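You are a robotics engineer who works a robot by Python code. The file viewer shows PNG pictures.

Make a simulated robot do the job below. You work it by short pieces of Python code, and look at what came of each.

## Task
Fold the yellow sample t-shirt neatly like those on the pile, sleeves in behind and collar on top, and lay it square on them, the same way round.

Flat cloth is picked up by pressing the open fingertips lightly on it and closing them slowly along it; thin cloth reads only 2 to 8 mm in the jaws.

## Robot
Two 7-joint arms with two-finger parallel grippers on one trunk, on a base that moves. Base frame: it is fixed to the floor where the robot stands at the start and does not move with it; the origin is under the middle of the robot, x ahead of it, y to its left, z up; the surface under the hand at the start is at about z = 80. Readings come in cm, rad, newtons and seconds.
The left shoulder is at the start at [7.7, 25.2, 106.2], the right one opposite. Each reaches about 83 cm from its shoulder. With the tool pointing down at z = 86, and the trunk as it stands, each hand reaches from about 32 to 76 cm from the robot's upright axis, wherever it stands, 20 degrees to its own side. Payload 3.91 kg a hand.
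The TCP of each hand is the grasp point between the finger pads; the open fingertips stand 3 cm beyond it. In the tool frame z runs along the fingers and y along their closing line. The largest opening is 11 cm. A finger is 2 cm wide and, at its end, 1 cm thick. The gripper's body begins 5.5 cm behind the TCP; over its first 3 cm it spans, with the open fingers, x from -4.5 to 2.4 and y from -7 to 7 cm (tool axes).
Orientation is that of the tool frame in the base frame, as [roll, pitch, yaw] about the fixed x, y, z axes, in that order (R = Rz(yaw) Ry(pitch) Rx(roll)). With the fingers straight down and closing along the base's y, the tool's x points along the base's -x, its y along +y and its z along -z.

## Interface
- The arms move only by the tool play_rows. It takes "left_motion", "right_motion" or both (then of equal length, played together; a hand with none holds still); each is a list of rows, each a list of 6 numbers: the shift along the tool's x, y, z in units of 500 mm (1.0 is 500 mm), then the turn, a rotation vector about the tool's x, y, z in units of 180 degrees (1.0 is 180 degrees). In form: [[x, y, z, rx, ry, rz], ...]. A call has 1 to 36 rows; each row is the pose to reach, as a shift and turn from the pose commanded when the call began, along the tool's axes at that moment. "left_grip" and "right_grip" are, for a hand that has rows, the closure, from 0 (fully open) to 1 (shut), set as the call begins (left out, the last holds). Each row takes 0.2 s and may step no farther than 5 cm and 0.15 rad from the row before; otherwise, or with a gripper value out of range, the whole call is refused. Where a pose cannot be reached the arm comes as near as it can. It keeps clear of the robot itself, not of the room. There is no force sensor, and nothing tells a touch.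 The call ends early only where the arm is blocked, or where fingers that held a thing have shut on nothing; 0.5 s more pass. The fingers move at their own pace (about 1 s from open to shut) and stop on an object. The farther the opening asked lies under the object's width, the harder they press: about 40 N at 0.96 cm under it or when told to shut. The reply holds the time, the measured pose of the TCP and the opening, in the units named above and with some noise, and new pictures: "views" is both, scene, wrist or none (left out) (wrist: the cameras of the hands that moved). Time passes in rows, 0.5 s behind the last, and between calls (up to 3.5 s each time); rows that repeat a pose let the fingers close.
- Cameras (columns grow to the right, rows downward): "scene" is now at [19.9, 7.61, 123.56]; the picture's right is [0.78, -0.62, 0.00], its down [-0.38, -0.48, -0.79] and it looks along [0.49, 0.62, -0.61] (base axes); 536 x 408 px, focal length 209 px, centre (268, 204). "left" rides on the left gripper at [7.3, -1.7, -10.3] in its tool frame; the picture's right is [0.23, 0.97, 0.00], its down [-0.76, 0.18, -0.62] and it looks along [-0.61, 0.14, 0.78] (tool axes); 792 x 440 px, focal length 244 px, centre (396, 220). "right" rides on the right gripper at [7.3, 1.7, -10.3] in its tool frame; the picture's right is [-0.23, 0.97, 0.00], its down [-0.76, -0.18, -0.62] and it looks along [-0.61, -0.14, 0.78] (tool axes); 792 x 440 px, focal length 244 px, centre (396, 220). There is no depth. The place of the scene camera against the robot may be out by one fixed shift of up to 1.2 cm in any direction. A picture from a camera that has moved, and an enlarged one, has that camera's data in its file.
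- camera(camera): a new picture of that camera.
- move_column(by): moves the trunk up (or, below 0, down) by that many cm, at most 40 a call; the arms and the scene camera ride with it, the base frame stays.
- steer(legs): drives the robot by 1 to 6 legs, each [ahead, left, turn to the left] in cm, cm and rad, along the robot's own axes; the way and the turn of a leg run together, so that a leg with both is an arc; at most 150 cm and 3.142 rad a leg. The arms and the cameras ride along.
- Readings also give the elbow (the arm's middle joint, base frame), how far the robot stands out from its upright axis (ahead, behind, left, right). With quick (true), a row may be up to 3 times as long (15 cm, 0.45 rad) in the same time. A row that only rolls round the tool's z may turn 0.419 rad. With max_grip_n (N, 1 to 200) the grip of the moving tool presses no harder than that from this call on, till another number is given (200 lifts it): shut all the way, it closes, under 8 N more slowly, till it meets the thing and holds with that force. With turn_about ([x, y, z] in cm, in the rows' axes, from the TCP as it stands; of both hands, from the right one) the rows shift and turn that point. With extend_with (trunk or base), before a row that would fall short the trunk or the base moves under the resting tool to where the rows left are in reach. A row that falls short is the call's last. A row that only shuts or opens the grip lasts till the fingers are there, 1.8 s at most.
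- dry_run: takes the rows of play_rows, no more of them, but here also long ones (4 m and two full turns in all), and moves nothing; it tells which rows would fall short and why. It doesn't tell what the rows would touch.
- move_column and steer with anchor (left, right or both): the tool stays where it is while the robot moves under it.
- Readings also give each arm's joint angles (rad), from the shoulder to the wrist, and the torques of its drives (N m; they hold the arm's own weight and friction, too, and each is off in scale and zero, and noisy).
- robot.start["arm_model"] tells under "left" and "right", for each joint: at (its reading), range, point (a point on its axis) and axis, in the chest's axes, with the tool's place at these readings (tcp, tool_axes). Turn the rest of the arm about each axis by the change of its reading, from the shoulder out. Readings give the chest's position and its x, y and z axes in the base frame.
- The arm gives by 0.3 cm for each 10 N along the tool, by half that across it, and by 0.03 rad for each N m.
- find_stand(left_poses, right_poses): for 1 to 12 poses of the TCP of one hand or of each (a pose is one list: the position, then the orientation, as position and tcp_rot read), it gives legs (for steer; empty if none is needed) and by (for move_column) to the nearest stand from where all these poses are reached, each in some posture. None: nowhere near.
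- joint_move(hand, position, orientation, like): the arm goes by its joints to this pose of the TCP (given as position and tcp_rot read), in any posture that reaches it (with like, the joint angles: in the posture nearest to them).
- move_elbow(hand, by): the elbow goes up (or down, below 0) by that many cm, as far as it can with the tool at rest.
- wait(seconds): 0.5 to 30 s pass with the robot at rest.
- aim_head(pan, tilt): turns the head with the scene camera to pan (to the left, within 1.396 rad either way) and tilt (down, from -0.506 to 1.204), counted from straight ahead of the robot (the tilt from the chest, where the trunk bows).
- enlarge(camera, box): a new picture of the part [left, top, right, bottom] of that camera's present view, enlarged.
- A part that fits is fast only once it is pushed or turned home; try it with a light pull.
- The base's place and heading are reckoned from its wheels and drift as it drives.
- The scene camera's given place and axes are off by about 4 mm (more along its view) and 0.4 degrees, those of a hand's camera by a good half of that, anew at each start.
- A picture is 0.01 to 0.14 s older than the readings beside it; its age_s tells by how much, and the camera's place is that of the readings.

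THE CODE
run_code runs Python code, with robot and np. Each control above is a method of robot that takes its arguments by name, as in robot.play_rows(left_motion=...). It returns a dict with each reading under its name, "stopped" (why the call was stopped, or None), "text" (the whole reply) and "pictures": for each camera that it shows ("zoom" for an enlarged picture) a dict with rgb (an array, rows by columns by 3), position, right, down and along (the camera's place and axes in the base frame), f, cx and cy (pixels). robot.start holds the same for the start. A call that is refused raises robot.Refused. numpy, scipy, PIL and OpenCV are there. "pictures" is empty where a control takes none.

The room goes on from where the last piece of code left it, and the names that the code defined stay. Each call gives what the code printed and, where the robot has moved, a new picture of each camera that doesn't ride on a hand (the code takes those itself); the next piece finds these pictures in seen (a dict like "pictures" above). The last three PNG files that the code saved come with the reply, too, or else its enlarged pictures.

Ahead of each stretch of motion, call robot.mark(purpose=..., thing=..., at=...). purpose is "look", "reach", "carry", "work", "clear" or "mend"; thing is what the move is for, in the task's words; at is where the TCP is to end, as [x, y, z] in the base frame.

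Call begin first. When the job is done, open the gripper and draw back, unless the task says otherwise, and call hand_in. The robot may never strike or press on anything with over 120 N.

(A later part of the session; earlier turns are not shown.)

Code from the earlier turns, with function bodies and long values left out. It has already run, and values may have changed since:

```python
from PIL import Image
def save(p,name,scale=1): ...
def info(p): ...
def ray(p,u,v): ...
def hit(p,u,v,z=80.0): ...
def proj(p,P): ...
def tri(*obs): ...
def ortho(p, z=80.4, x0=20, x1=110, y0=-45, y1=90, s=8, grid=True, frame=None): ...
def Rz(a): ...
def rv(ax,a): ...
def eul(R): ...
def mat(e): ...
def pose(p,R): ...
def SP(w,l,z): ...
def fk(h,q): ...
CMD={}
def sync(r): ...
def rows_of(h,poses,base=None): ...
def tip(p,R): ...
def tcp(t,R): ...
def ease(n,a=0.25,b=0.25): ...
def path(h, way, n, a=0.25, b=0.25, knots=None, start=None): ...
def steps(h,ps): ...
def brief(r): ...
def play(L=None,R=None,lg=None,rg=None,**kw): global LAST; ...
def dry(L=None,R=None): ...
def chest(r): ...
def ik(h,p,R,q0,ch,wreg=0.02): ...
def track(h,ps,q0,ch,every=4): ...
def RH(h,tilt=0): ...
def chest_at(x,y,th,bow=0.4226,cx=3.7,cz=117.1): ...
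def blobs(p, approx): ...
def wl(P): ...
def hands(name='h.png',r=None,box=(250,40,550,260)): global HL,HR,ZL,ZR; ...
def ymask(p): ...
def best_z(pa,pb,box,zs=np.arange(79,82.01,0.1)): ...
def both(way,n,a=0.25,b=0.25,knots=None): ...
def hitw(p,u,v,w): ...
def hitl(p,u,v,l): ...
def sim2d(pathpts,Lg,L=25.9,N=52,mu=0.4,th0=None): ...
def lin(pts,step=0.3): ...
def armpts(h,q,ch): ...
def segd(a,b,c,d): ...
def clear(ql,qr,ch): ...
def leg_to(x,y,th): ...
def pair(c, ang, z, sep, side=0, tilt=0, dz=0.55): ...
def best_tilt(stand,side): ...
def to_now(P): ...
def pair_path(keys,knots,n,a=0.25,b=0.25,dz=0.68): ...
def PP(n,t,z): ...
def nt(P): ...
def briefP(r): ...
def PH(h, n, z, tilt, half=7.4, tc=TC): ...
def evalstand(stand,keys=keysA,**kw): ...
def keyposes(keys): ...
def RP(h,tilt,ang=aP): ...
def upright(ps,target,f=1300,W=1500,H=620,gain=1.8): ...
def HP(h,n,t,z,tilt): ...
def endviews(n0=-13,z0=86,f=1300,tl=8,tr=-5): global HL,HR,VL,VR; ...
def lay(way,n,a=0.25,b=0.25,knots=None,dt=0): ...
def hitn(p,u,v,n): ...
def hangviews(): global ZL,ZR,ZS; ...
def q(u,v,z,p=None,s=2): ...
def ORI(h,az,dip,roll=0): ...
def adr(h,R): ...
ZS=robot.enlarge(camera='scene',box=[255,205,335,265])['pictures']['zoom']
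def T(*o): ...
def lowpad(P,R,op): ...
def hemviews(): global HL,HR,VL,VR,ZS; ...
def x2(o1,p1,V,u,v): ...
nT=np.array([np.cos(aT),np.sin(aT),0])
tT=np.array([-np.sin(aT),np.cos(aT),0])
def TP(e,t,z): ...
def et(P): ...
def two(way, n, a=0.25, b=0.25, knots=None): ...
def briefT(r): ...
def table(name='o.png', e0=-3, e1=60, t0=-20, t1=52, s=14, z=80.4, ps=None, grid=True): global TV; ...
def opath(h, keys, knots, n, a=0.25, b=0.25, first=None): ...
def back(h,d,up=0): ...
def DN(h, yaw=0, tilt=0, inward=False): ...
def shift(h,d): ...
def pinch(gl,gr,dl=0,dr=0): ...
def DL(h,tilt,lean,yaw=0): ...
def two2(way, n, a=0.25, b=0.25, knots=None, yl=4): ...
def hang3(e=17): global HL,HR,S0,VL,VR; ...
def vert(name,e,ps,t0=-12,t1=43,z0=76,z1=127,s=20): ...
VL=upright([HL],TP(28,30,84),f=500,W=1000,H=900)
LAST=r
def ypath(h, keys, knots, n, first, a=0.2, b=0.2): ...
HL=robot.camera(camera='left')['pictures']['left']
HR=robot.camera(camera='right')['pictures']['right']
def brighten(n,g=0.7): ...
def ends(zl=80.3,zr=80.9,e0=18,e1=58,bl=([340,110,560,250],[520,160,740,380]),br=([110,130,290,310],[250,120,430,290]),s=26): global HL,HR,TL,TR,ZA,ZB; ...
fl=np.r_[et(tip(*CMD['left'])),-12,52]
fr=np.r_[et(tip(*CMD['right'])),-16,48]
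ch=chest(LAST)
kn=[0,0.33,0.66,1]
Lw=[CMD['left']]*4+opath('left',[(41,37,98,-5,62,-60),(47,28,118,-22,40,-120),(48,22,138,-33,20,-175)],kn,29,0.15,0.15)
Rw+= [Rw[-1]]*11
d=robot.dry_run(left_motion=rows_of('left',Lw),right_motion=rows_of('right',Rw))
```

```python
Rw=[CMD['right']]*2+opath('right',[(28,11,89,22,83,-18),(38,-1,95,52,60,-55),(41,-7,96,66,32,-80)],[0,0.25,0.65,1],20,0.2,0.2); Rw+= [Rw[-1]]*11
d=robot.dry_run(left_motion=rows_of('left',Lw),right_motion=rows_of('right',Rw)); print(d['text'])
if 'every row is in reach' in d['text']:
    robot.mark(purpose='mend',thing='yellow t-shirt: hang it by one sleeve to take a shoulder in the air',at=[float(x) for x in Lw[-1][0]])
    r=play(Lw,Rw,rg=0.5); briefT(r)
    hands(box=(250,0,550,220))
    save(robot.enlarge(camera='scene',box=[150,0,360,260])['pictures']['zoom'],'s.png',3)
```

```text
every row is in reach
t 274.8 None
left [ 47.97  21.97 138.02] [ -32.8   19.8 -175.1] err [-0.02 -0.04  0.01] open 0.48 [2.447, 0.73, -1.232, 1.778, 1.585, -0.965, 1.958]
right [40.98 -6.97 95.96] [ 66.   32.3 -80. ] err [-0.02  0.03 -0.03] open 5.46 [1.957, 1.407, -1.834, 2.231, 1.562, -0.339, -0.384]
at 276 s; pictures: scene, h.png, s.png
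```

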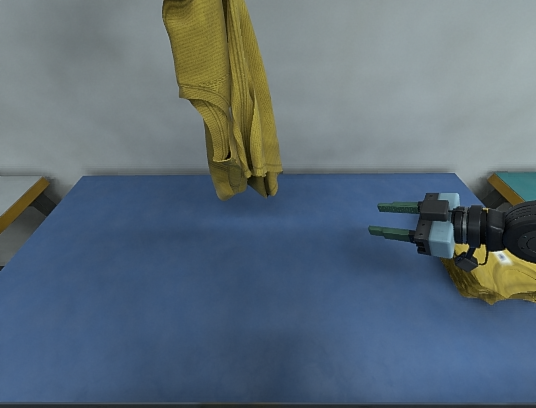

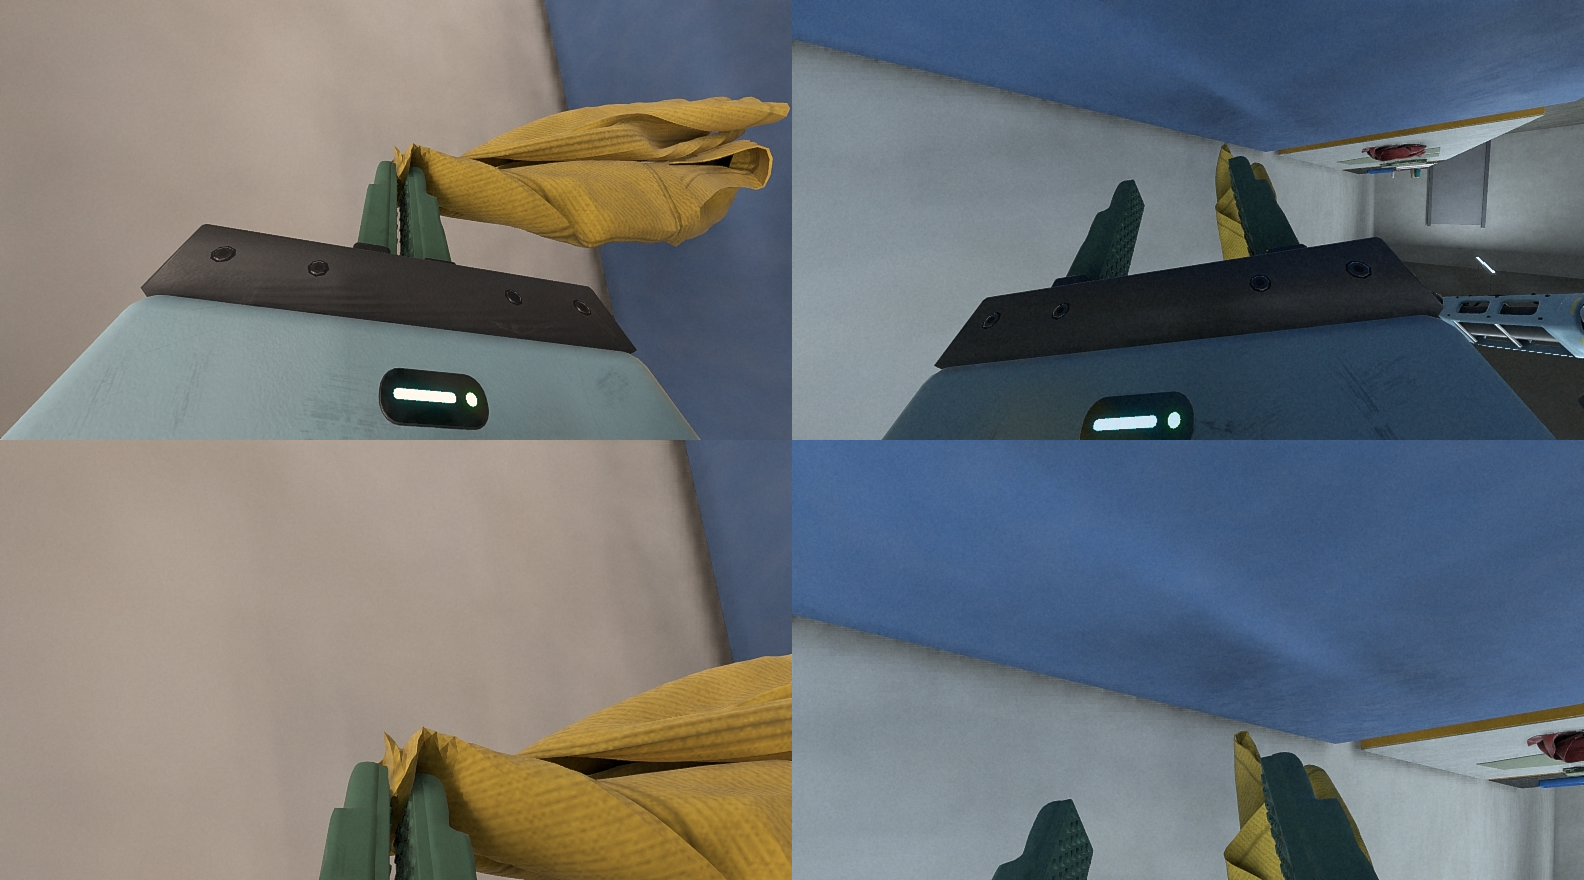

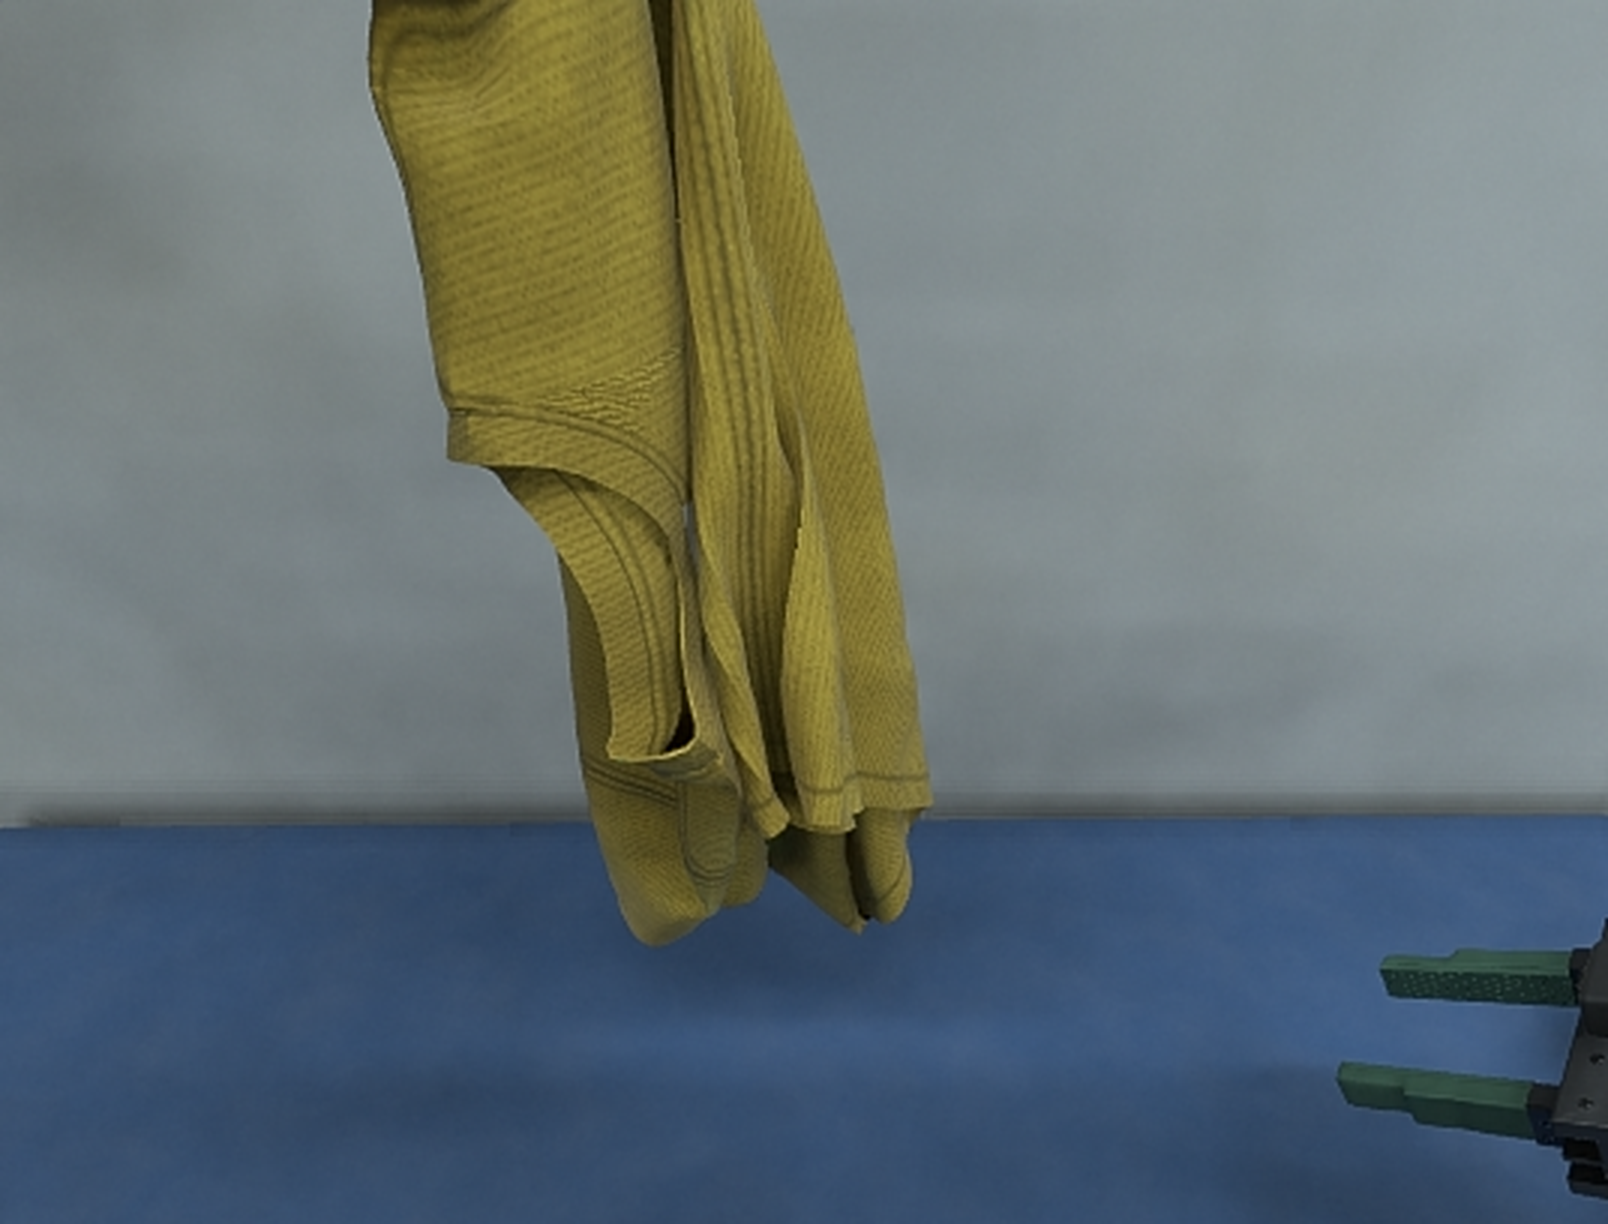

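```python
def bundle(box=(195,110,300,215),tgt=(46,22,98),lb=[600,80,792,250]):
    global ZS,VL,HL,HR
    ZS=robot.enlarge(camera='scene',box=list(box))['pictures']['zoom']; save(ZS,'s.png',2); im=brighten('s.png',0.6); Image.fromarray(im).save('s.png')
    HL=robot.camera(camera='left')['pictures']['left']; a=robot.enlarge(camera='left',box=lb)['pictures']['zoom']
    VL=upright([HL,a],TP(*tgt),f=2200,W=900,H=900,gain=1.5); save(VL,'vl.png')
    print(et(ZS['position']),et(HL['position']),ZS['rgb'].shape)
bundle()
```

```text
[ 12.74  15.57 132.67] [ 34.33  25.68 143.55] (408, 536, 3)
at 278 s; pictures: s.png, vl.png
```

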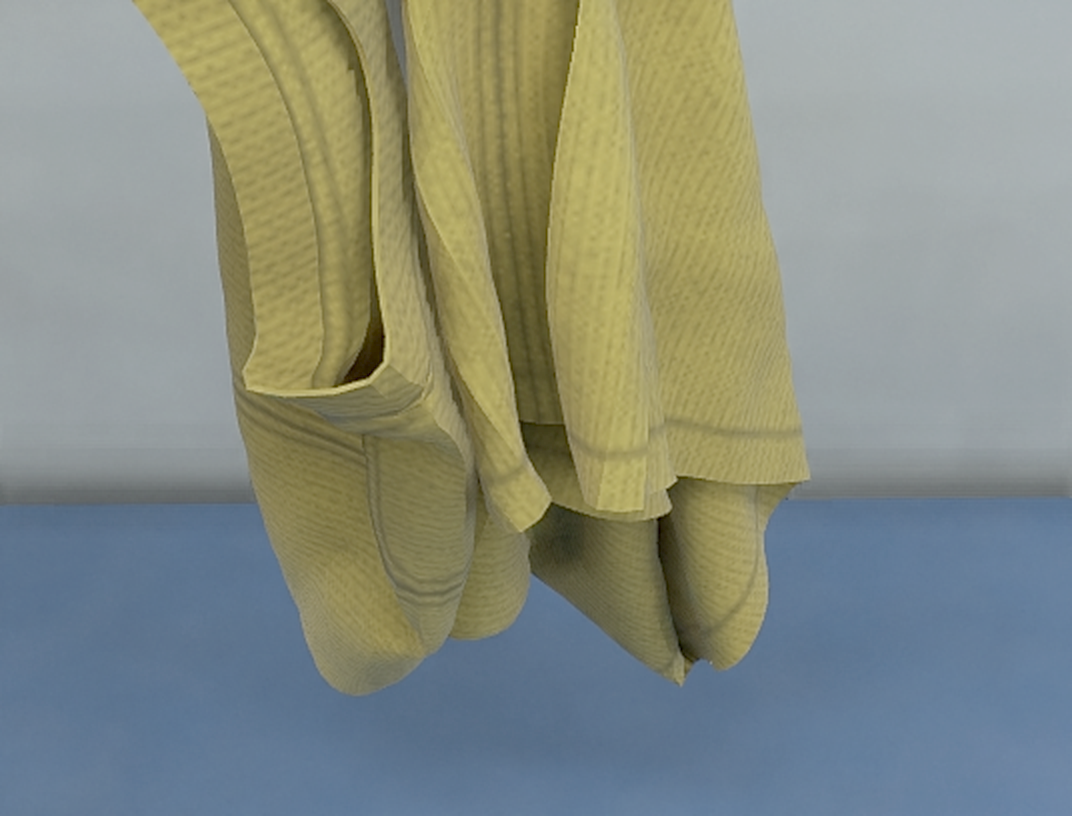

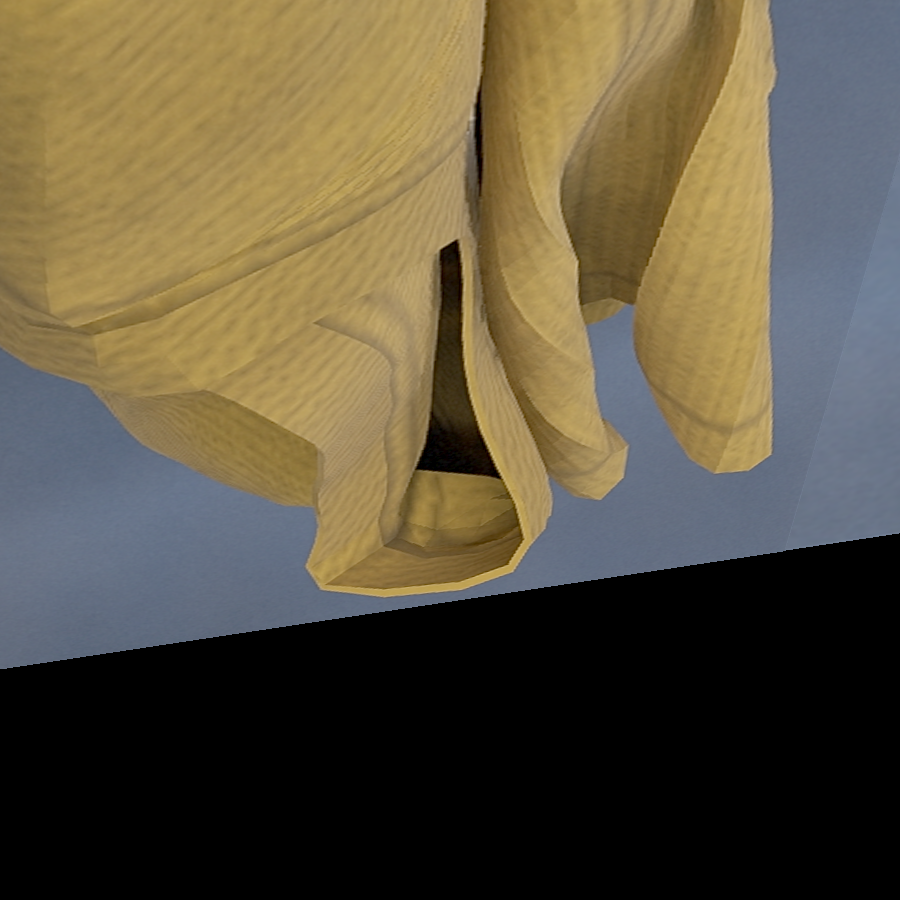

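```python
def sc(p):
    # scene camera moved into the left hand's frame (its place is off by a fixed shift)
    q=dict(p); q['position']=np.array(p['position'])+SB; return q
# bias of the scene camera from the right fingertips seen now
S0=robot.camera(camera='scene')['pictures']['scene']; ZF=robot.enlarge(camera='scene',box=[355,185,445,255])['pictures']['zoom']; save(ZF,'zf.png',2)
pr,Rr=CMD['right']
for sy in (1,-1):
    for sx in (1,-1):
        P=tip(pr,Rr)+sx*0.9*Rr[:,0]+sy*5.46/2*Rr[:,1]; print(sx,sy,et(P),np.round(proj(ZF,P)*2))
SB=np.array([0,0,-1.7])
def T2(*o):
    x=tri(*o); return et(x[0]),np.round(x[1],1).tolist()
print('ctipA',T2((sc(ZS),248/2,388/2),(VL,322,587)))
print('front',T2((sc(ZS),385/2,365/2),(VL,522,545)))
print('hem1',T2((sc(ZS),527/2,532/2),(VL,600,498)))
print('hem2',T2((sc(ZS),600/2,512/2),(VL,718,472)))
```

```text
1 1 [38.55 -6.03 94.85] [155. 522.]
-1 1 [38.88 -5.09 96.35] [127. 461.]
1 -1 [43.12 -8.91 95.65] [243. 305.]
-1 -1 [43.45 -7.97 97.15] [218. 242.]
ctipA (array([ 41.62,  25.38, 109.36]), [[-3.5, 1.1], [7.7, -6.3]])
front (array([ 41.12,  22.22, 110.31]), [[-3.9, 1.4], [8.9, -6.9]])
hem1 (array([ 42.81,  19.89, 104.09]), [[-4.6, 1.8], [10.5, -7.8]])
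hem2 (array([ 42.37,  17.95, 105.16]), [[-2.9, 1.2], [6.8, -4.9]])
at 278 s; pictures: zf.png
```

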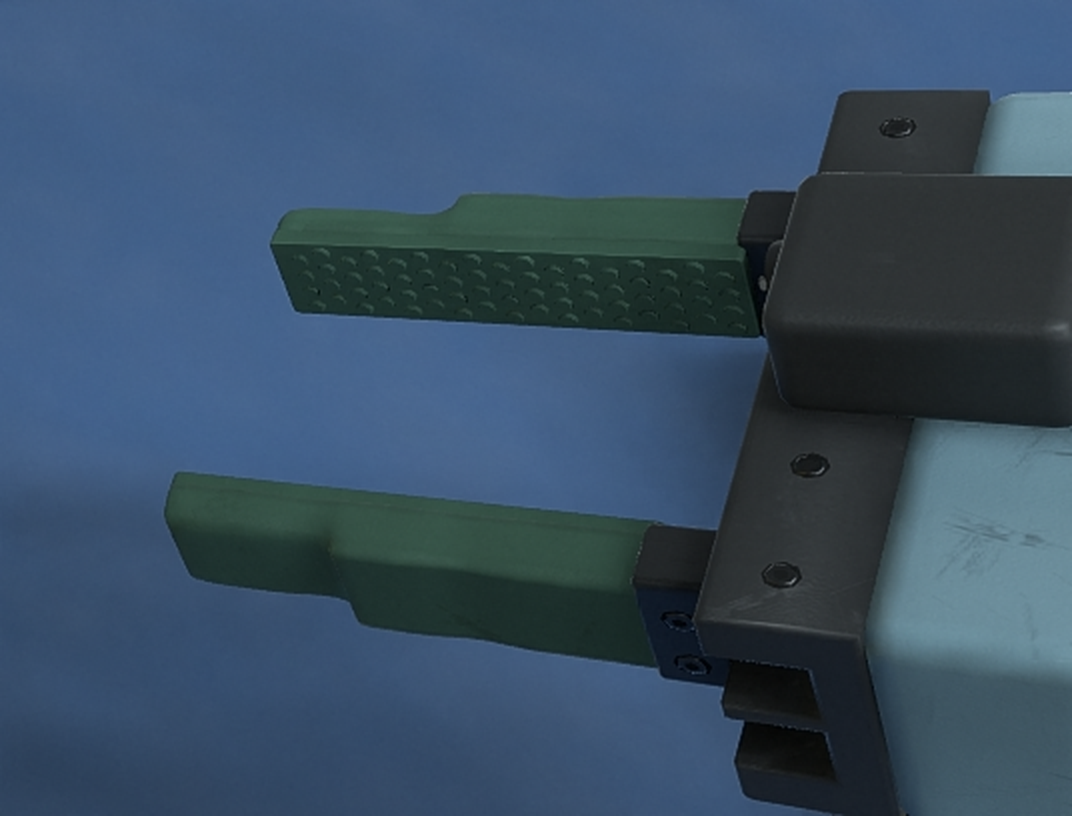

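```python
for z in (101,100,99,98): print(z,et(hit(sc(ZS),395/2,588/2,z)),et(hit(sc(ZS),460/2,590/2,z)))
ch=chest(LAST)
for e,t,az,dip in [(50,12,55,20),(54,12,55,20),(54,16,55,15),(50,12,70,20),(54,14,70,15),(50,18,60,15)]:
    q1,a1,b1,e1=ik('right',*tcp(TP(e,t,100),ORI('right',az,dip,-90)),LAST['right_joint angles'],ch); print(e,t,az,q1.round(2),round(a1,2),round(b1,3),et(e1))
for e,t,az,dip,ro in [(58,18,-15,20,-200),(58,18,-5,20,-195),(58,18,-25,20,-215),(55,18,-10,20,-205)]:
    q1,a1,b1,e1=ik('left',*tcp(TP(e,t,138),ORI('left',az,dip,ro)),LAST['left_joint angles'],ch); print(e,t,az,'yaw+',az-ro-142.3,q1.round(2),round(a1,2),round(b1,3),et(e1))
```

```text
101 [ 44.2   23.51 101.  ] [ 44.12  21.77 101.  ]
100 [ 45.25  23.77 100.  ] [ 45.16  21.98 100.  ]
99 [46.3  24.04 99.  ] [46.21 22.19 99.  ]
98 [47.35 24.3  98.  ] [47.26 22.39 98.  ]
50 12 55 [ 1.38  0.72 -1.14  2.11  0.44 -0.77  0.78] 0.0 0.0 [ 22.21 -29.44 101.98]
54 12 55 [ 1.44  0.67 -1.16  1.96  0.52 -0.69  0.7 ] 0.0 0.0 [ 23.62 -28.29 102.75]
54 16 55 [ 1.3   0.53 -1.04  1.92  0.37 -0.7   0.66] 0.0 0.0 [ 23.48 -24.22  98.26]
50 12 70 [ 1.58  0.81 -1.34  1.98  0.96 -0.42  0.35] 0.0 0.0 [ 22.74 -31.72 107.04]
54 14 70 [ 1.55  0.7  -1.31  1.8   1.04 -0.31  0.21] 0.0 0.001 [ 24.45 -28.92 105.4 ]
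50 18 60 [ 1.27  0.54 -1.06  2.01  0.39 -0.71  0.64] 0.0 0.0 [ 22.92 -24.5   97.76]
58 18 -15 yaw+ 42.69999999999999 [ 2.46  0.44 -1.33  1.48  1.22 -1.04  2.65] 0.0 0.0 [ 27.36  52.19 131.14]
58 18 -5 yaw+ 47.69999999999999 [ 2.5   0.38 -1.37  1.49  1.09 -1.18  2.77] 0.0 0.0 [ 27.34  50.28 132.45]
58 18 -25 yaw+ 47.69999999999999 [ 2.42  0.47 -1.3   1.43  1.42 -0.94  2.65] 0.0 0.0 [ 27.47  53.34 129.95]
55 18 -10 yaw+ 52.69999999999999 [ 2.48  0.44 -1.31  1.6   1.13 -1.18  2.91] 0.0 0.0 [ 26.95  52.36 131.75]
at 278 s; pictures: none, as the robot has not moved
```

```python
fl=np.r_[et(tip(*CMD['left'])),-33,20,-175]
Lw=opath('left',[(54,17,138,-22,20,-212)],[0,1],14,0.3,0.3,first=fl)
Rw=opath('right',[(43.3,9.3,100.5,58,3,-90)],[0,1],14,0.3,0.3)
d=robot.dry_run(left_motion=rows_of('left',Lw),right_motion=rows_of('right',Rw)); print(d['text'])
if 'every row is in reach' in d['text']:
    robot.mark(purpose='mend',thing='yellow t-shirt: reach for the hanging shoulder',at=[float(x) for x in Rw[-1][0]])
    r=play(Lw,Rw); briefT(r)
    def airviews(h,box,tgt,f=1100):
        global ZS,VH,HH
        ZS=robot.enlarge(camera='scene',box=list(box))['pictures']['zoom']; save(ZS,'s.png',2); Image.fromarray(brighten('s.png',0.6)).save('s.png')
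        HH=robot.camera(camera=h)['pictures'][h]; a=[robot.enlarge(camera=h,box=b)['pictures']['zoom'] for b in ([260,0,530,150],[260,110,530,260])]
        VH=upright([HH]+a,TP(*tgt),f=f,W=1200,H=900,gain=1.7); save(VH,'vh.png'); print(et(HH['position']))
    airviews('right',(215,95,345,215),(51,16,99))
```

```text
every row is in reach
t 281.0 None
left [ 54.06  17.06 137.98] [-22.2  20.  148.1] err [ 0.05  0.08 -0.02] open 0.48 [2.471, 0.503, -1.318, 1.595, 1.326, -1.002, 2.817]
right [ 43.3    9.35 100.5 ] [ 58.1   3.  -90.1] err [-0.01  0.04  0.  ] open 5.46 [1.014, 0.869, -1.004, 2.292, -0.105, -0.468, 1.049]
[32.33  1.17 93.88]
at 282 s; pictures: scene, s.png, vh.png
```

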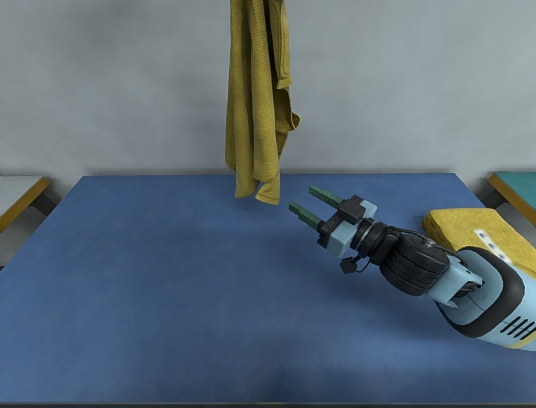

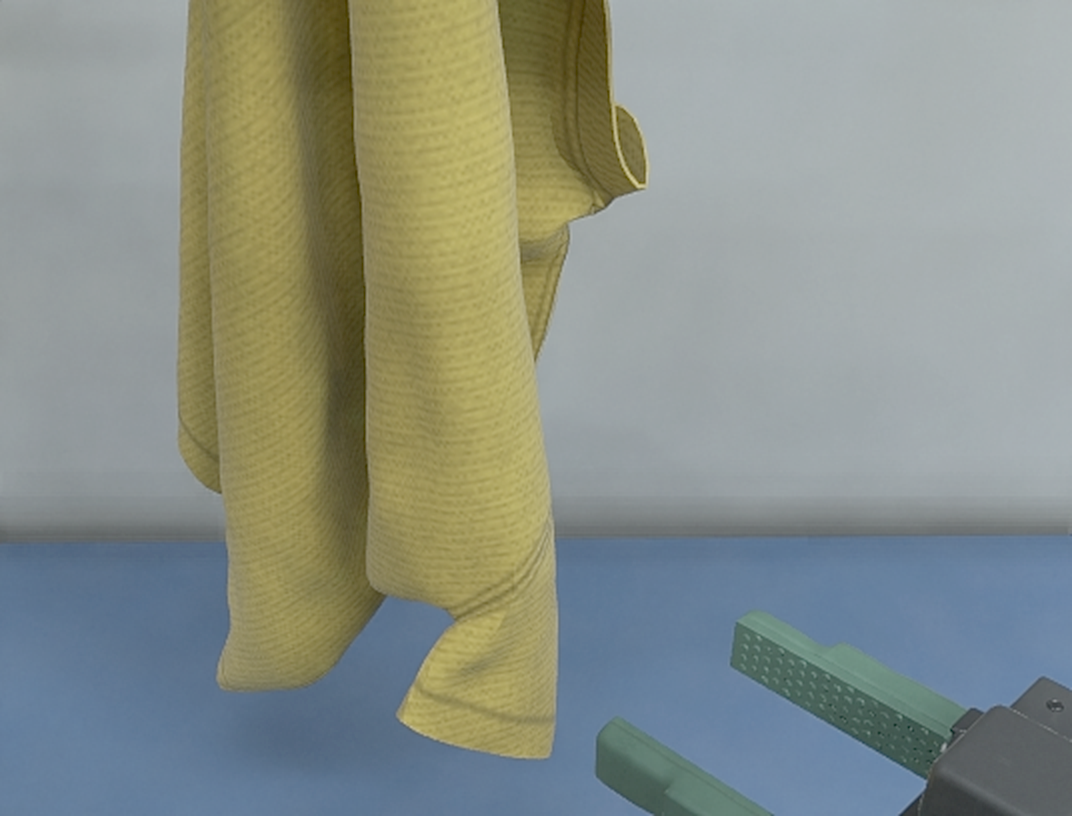

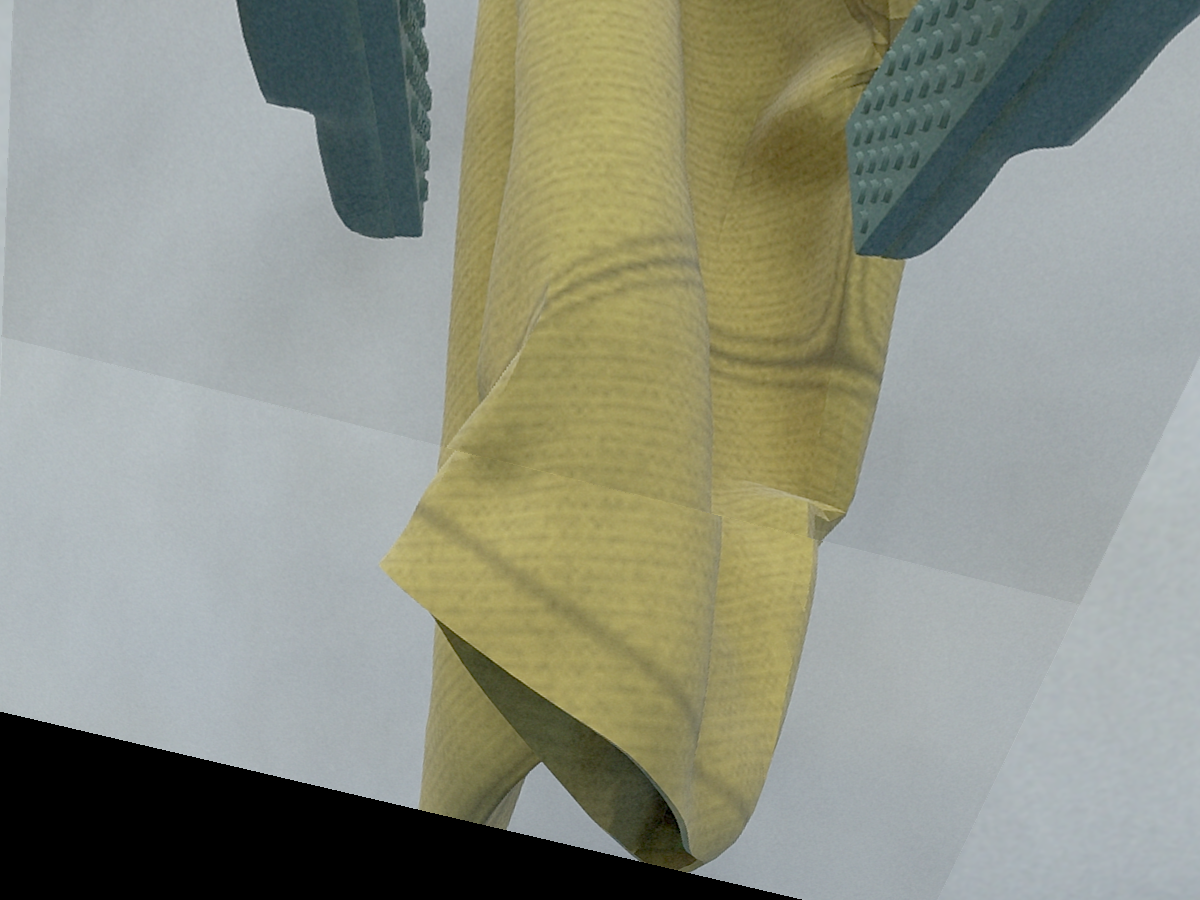

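```python
airviews('right',(215,95,345,215),(51,16,99))
print(robot.camera(camera='scene')['text'][:200])
HL=robot.camera(camera='left')['pictures']['left']; save(HL,'hl.png',2)
```

```text
[32.32  1.16 93.88]
taken
at 283 s; pictures: s.png, vh.png, hl.png
```

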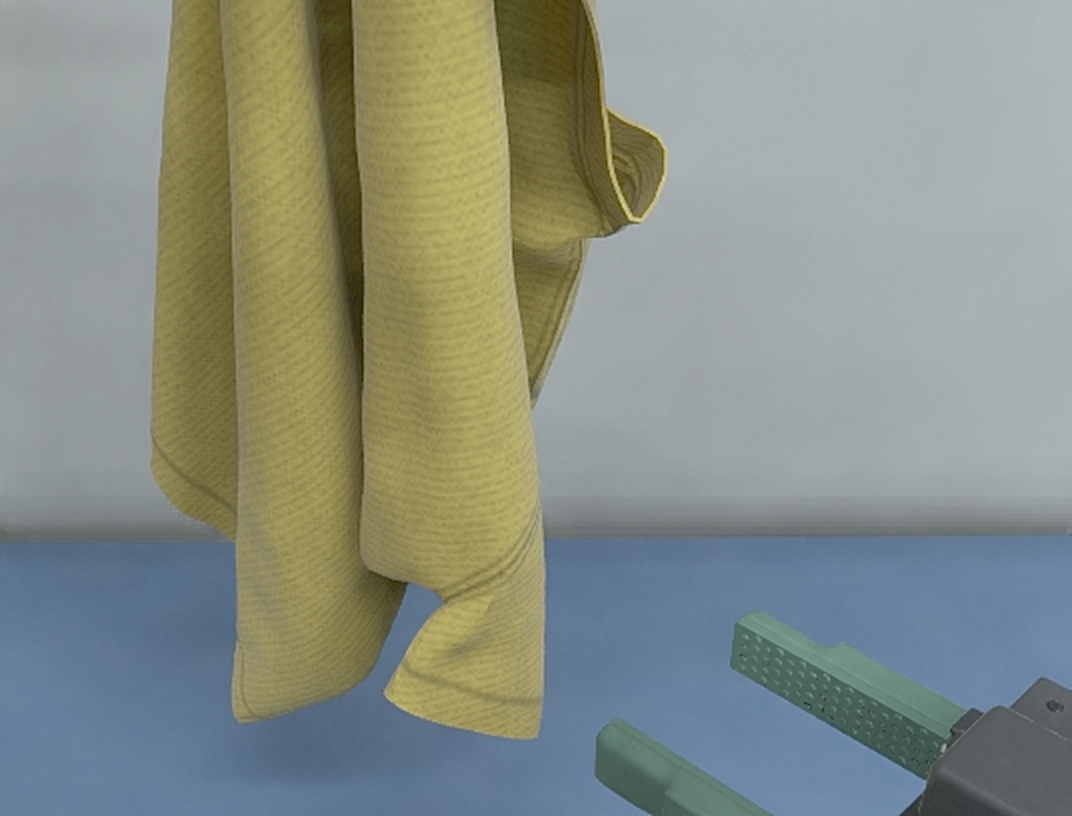

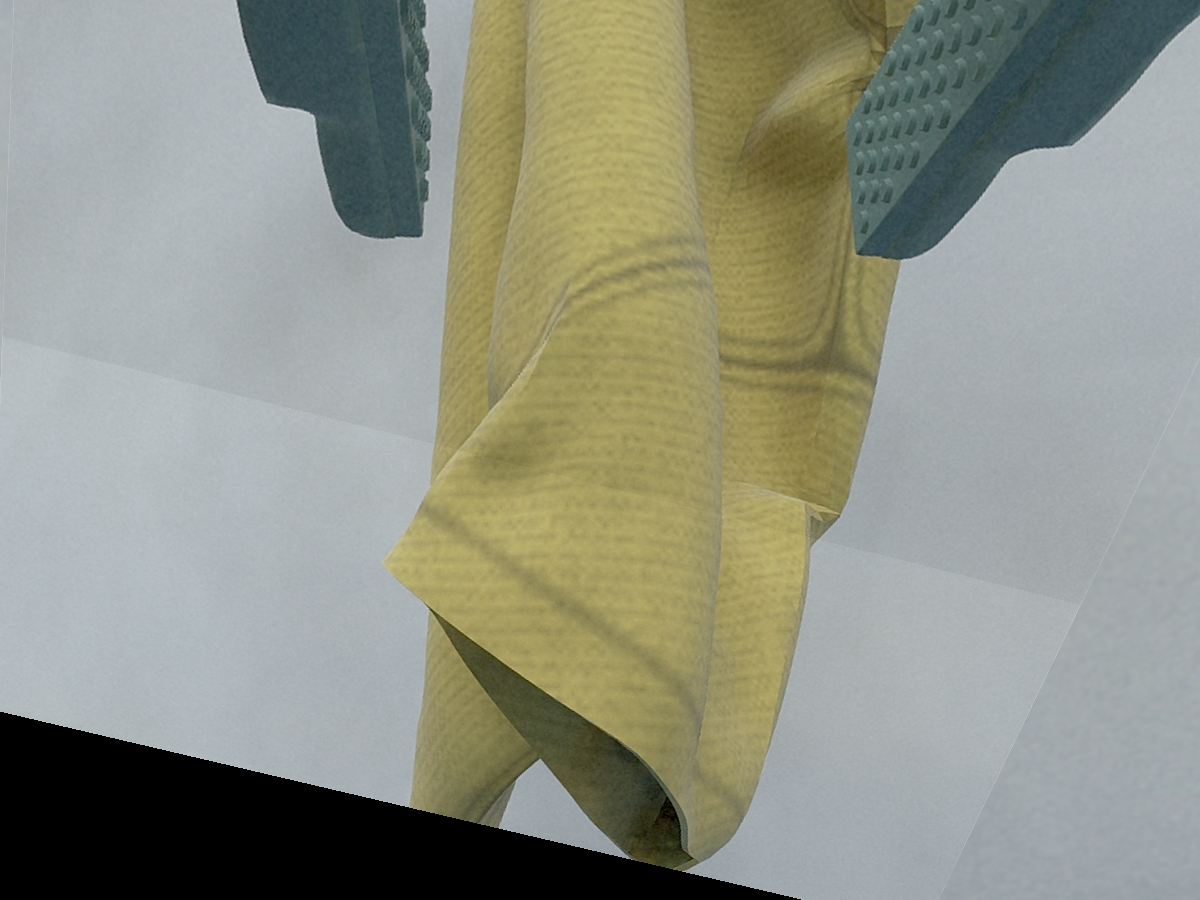

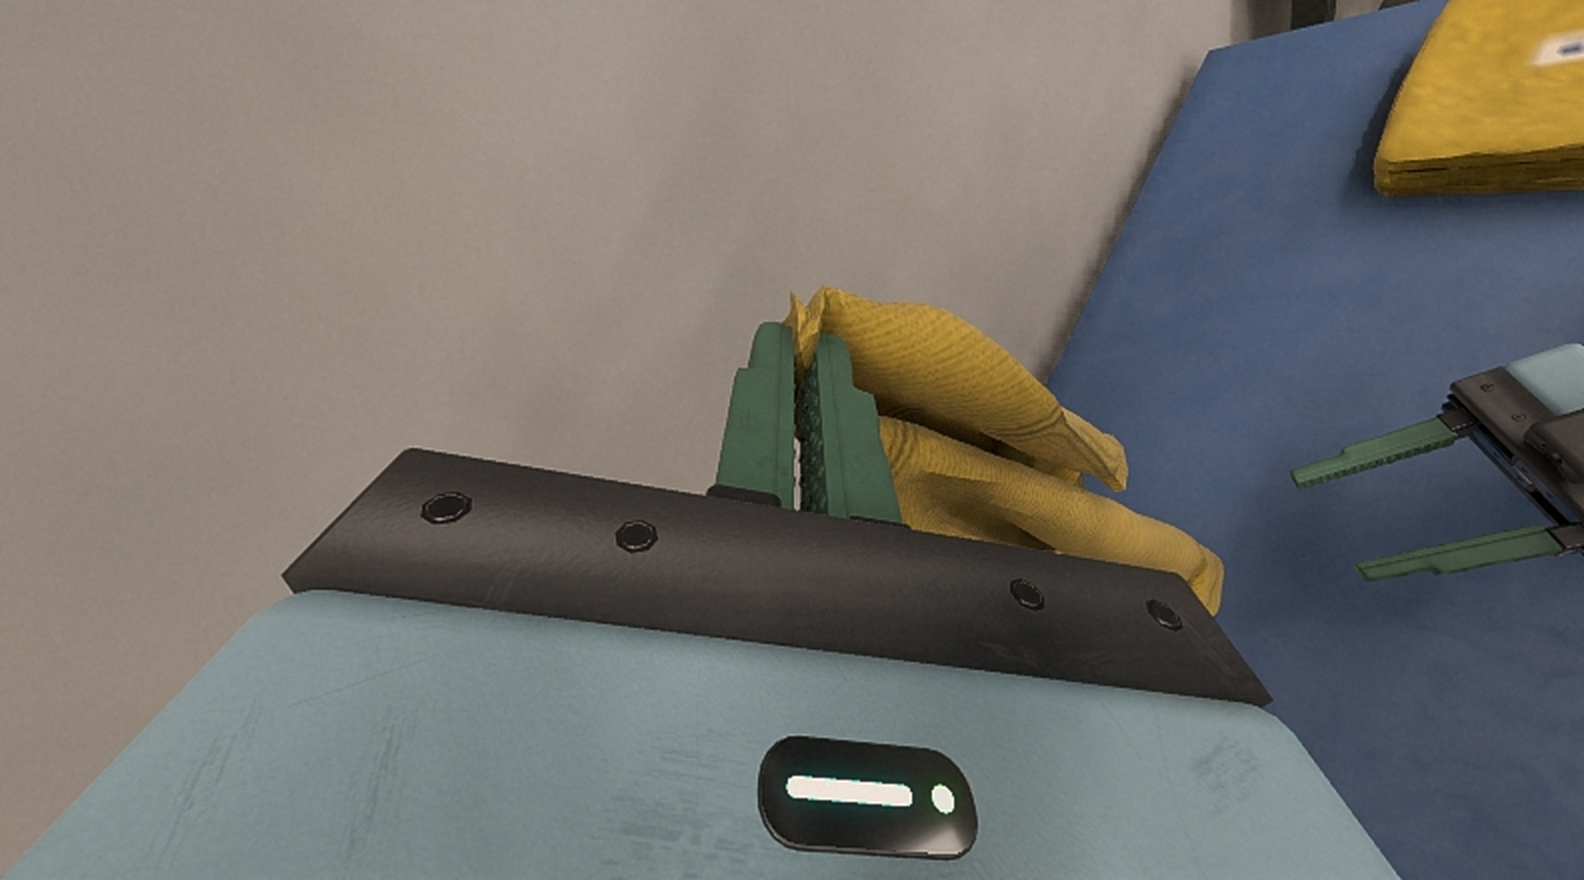

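```python
pr,Rr=CMD['right']
SB=np.array([0,0,0.])
obs={(1,-1):(731,668),(-1,-1):(737,626)}
for sy in (1,-1):
    for sx in (1,-1):
        P=tip(pr,Rr)+sx*0.9*Rr[:,0]+sy*5.46/2*Rr[:,1]; print(sx,sy,et(P),np.round(proj(ZS,P)*2),np.round(proj(VH,P)))
SB=0.75*tT+np.array([0,0,-1.2])+0.9*nT
for sy in (1,-1):
    P=tip(pr,Rr)-0.9*Rr[:,0]+sy*5.46/2*Rr[:,1]; print(np.round(proj(sc(ZS),P)*2))
print('kink',T2((sc(ZS),583/2,243/2),(VH,872,72)))
print('cuff corner',T2((sc(ZS),384/2,695/2),(VH,384,563)))
print('armpit',T2((sc(ZS),443/2,598/2),(VH,566,292)))
def rayat(p,u,v,key,vals):
    o,d=ray(p,u,v); ax={'e':nT,'t':tT}[key]; off=34.7 if key=='e' else 0
    return [et(o+d*((x+off-o@ax)/(d@ax))) for x in vals]
for nm,(u,v) in dict(junction=(833,365),right_sil=(877,380),flute=(720,370),seam_up=(845,260)).items():
    P=rayat(VH,u,v,'e',(50,52,54,56,58)); print(nm,P,[np.round(proj(sc(ZS),TP(*x))*2) for x in P])
```

```text
1 1 [41.36 11.22 99.6 ] [595. 754.] [426. 234.]
-1 1 [ 41.42  11.28 101.4 ] [597. 712.] [431. 111.]
1 -1 [45.18  7.32 99.6 ] [707. 665.] [836. 251.]
-1 -1 [ 45.24   7.38 101.4 ] [712. 623.] [828. 132.]
[628. 707.]
[746. 615.]
kink (array([ 55.4 ,  11.63, 108.29]), [[8.8, -4.2], [-21.7, 15.1]])
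cuff corner (array([46.96, 18.57, 96.23]), [[1.5, -2.0], [-7.3, 4.3]])
armpit (array([ 47.66,  15.64, 100.99]), [[15.5, -12.8], [-56.0, 31.0]])
junction [array([50.  ,  9.8 , 99.58]), array([ 52.  ,  10.78, 100.23]), array([ 54.  ,  11.75, 100.87]), array([ 56.  ,  12.73, 101.52]), array([ 58.  ,  13.71, 102.16])] [array([646., 557.]), array([614., 504.]), array([584., 453.]), array([554., 403.]), array([525., 355.])]
right_sil [array([50.  ,  8.97, 99.16]), array([52.  ,  9.85, 99.75]), array([ 54.  ,  10.74, 100.35]), array([ 56.  ,  11.62, 100.95]), array([ 58.  ,  12.5 , 101.54])] [array([669., 566.]), array([640., 515.]), array([611., 465.]), array([584., 416.]), array([558., 370.])]
flute [array([50.  , 12.21, 99.93]), array([ 52.  ,  13.46, 100.61]), array([ 54.  ,  14.71, 101.29]), array([ 56.  ,  15.96, 101.98]), array([ 58.  ,  17.21, 102.66])] [array([575., 549.]), array([537., 495.]), array([499., 443.]), array([463., 392.]), array([428., 343.])]
seam_up [array([ 50.  ,   9.46, 101.53]), array([ 52.  ,  10.4 , 102.39]), array([ 54.  ,  11.34, 103.26]), array([ 56.  ,  12.28, 104.12]), array([ 58.  ,  13.22, 104.99])] [array([663., 512.]), array([631., 453.]), array([601., 395.]), array([571., 339.]), array([542., 284.])]
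at 283 s; pictures: none, as the robot has not moved
```

```python
SB=0.5*tT+0.9*nT+np.array([0,0,-1.0])
Rw=opath('right',[(50.5,5,101.5,76,2,-90),(56.9,8.3,102.2,95,0,-90)],[0,0.55,1],11,0.3,0.3)
d=robot.dry_run(right_motion=rows_of('right',Rw)); print(d['text'])
if 'every row is in reach' in d['text']:
    r=play(R=Rw); briefT(r)
    VH0=VH
    airviews('right',(235,95,345,205),(57,13,101.5),f=1000)
    pr,Rr=CMD['right']
    for sy in (1,-1):
        for sx in (1,-1):
            P=tip(pr,Rr)+sx*0.9*Rr[:,0]+sy*5.46/2*Rr[:,1]; print(sx,sy,et(P),np.round(proj(sc(ZS),P)*2),np.round(proj(VH,P)))
```

```text
every row is in reach
t 285.8 None
left [ 54.04  17.05 137.99] [-22.2  20.  148.1] err [ 0.03  0.06 -0.01] open 0.48 [2.471, 0.503, -1.318, 1.595, 1.326, -1.002, 2.817]
right [ 56.82   8.39 102.22] [ 95.3  -0.2 -90.2] err [-0.08  0.07  0.01] open 5.46 [1.737, 0.642, -1.573, 1.206, 0.052, 0.871, 1.286]
[53.19 -4.33 94.86]
1 1 [ 54.2    8.71 101.3 ] [601. 484.] [474. 346.]
-1 1 [ 54.2    8.71 103.1 ] [607. 437.] [479. 238.]
1 -1 [ 59.6    7.89 101.3 ] [609. 387.] [847. 357.]
-1 -1 [ 59.6    7.89 103.1 ] [615. 341.] [837. 251.]
at 286 s; pictures: scene, s.png, vh.png
```

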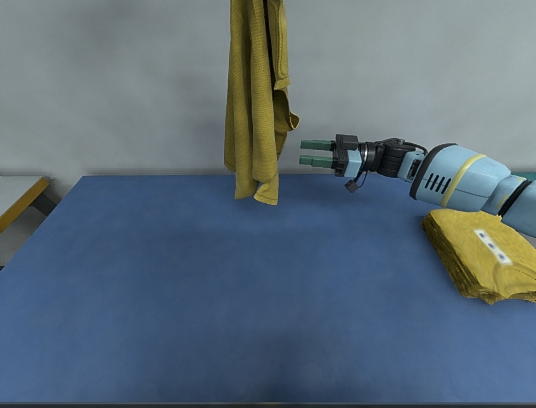

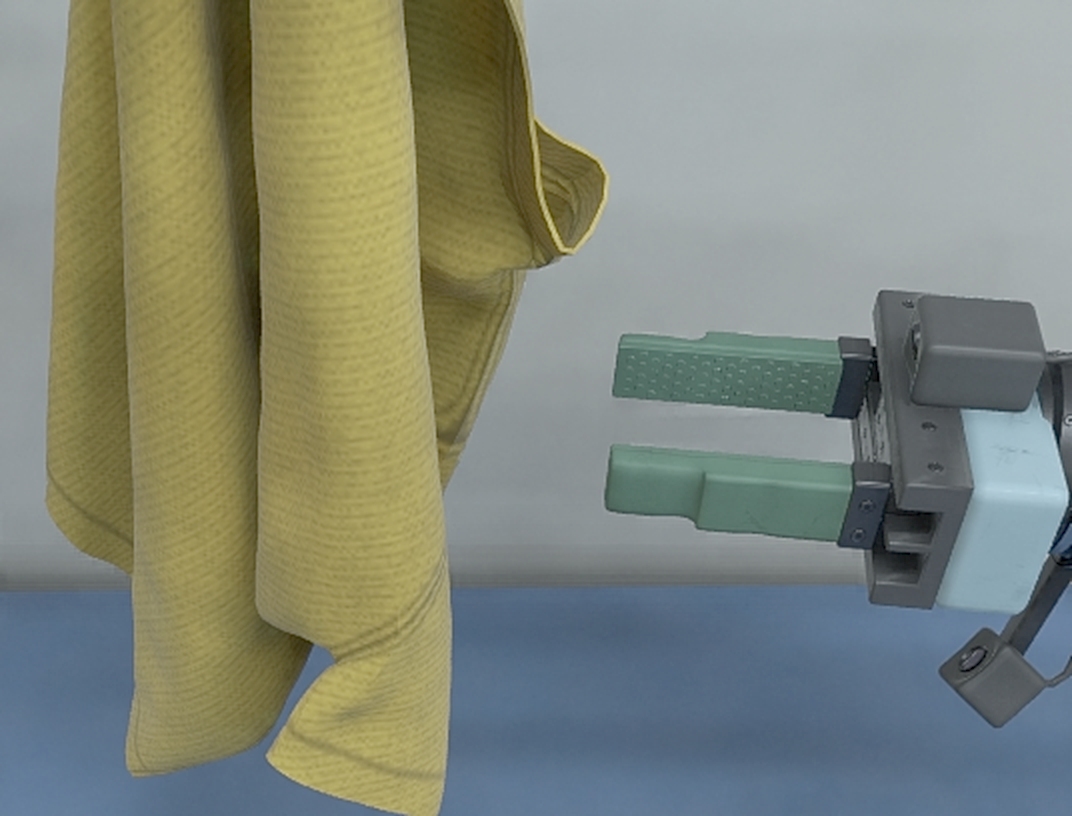

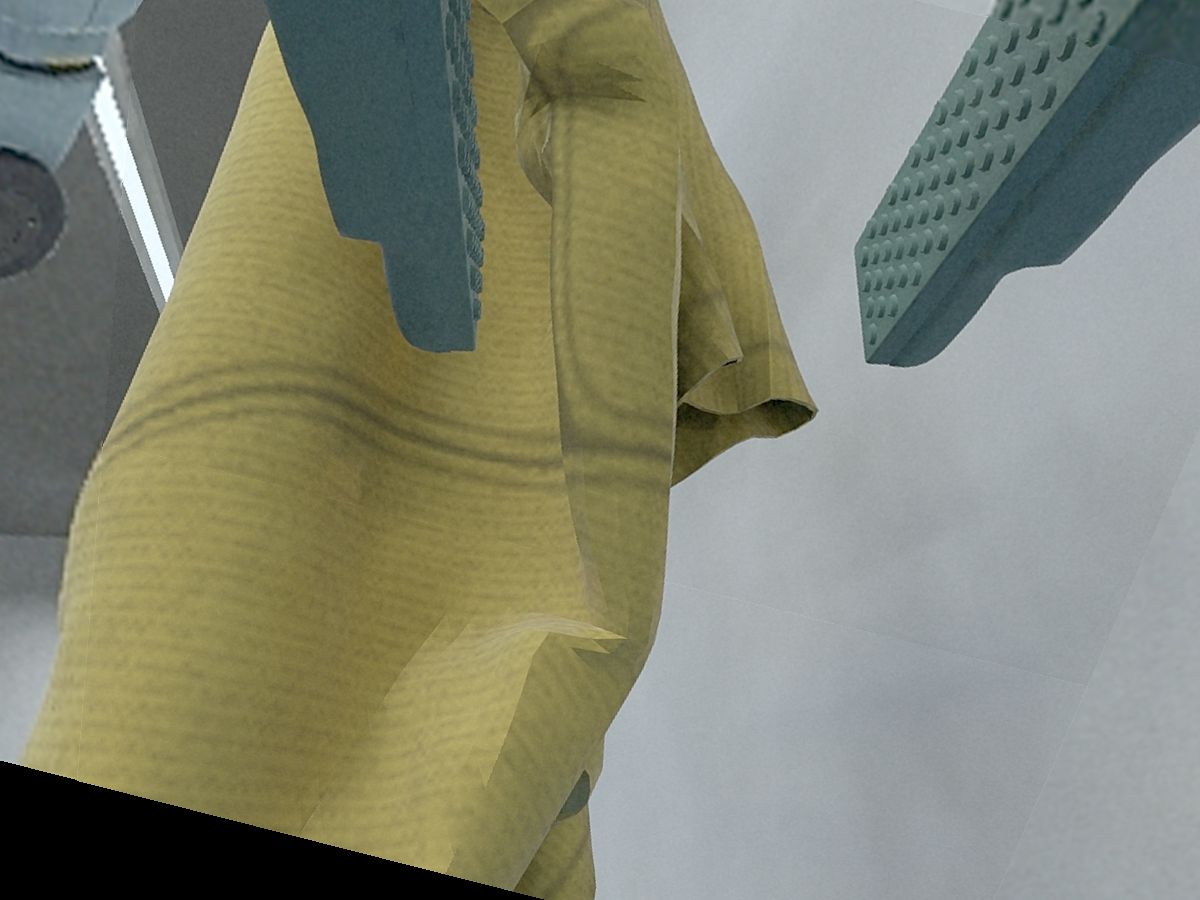

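```python
print('junction',T2((VH0,833,365),(VH,563,442)))
print('junction S',T2((sc(ZS),442/2,448/2),(VH,563,442)))
print('kink',T2((VH0,872,72),(VH,553,100)))
for nm,(u,v) in dict(left=(560,420),right=(675,430),mid=(617,425),hem=(740,360),hem2=(815,410)).items(): print(nm,rayat(VH,u,v,'t',(12.5,13.5,14.5,16,19)))
```

```text
junction (array([ 56.25,  12.86, 101.58]), [[-0.2, 1.0], [-0.1, -1.4]])
junction S (array([ 56.22,  13.61, 101.57]), [[1.8, -4.3], [-9.1, 12.4]])
kink (array([ 55.66,  11.3 , 108.39]), [[-4.9, 11.3], [-1.5, -15.1]])
left [array([ 56.14,  12.5 , 101.84]), array([ 56.31,  13.5 , 102.25]), array([ 56.49,  14.5 , 102.67]), array([ 56.75,  16.  , 103.29]), array([ 57.27,  19.  , 104.53])]
right [array([ 58.34,  12.5 , 101.83]), array([ 58.65,  13.5 , 102.24]), array([ 58.95,  14.5 , 102.66]), array([ 59.41,  16.  , 103.28]), array([ 60.33,  19.  , 104.52])]
mid [array([ 57.21,  12.5 , 101.83]), array([ 57.45,  13.5 , 102.25]), array([ 57.69,  14.5 , 102.66]), array([ 58.05,  16.  , 103.28]), array([ 58.77,  19.  , 104.53])]
hem [array([ 59.72,  12.5 , 103.43]), array([ 60.1 ,  13.5 , 103.94]), array([ 60.49,  14.5 , 104.45]), array([ 61.07,  16.  , 105.21]), array([ 62.24,  19.  , 106.74])]
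hem2 [array([ 61.22,  12.5 , 102.5 ]), array([ 61.7 ,  13.5 , 102.95]), array([ 62.18,  14.5 , 103.41]), array([ 62.9 ,  16.  , 104.09]), array([ 64.33,  19.  , 105.45])]
at 286 s; pictures: none, as the robot has not moved
```

```python
Rw=opath('right',[(57.5,15.5,102.2,95,0,-90)],[0,1],6,0.3,0.35)
r=play(R=Rw)
r=play(R=[Rw[-1]]*4,rg=1.0); briefT(r)
airviews('right',(235,95,345,205),(57,15,102),f=1000)
```

```text
t 288.9 None
left [ 54.04  17.06 137.99] [-22.2  20.  148.1] err [ 0.03  0.08 -0.01] open 0.48 [2.471, 0.503, -1.318, 1.595, 1.326, -1.002, 2.817]
right [ 57.52  15.53 102.18] [ 95.1  -0.1 -90.2] err [ 0.02  0.03 -0.03] open 0.28 [1.731, 0.497, -1.56, 1.169, 0.044, 0.759, 1.288]
[53.83  2.82 94.82]
at 289 s; pictures: scene, s.png, vh.png
```

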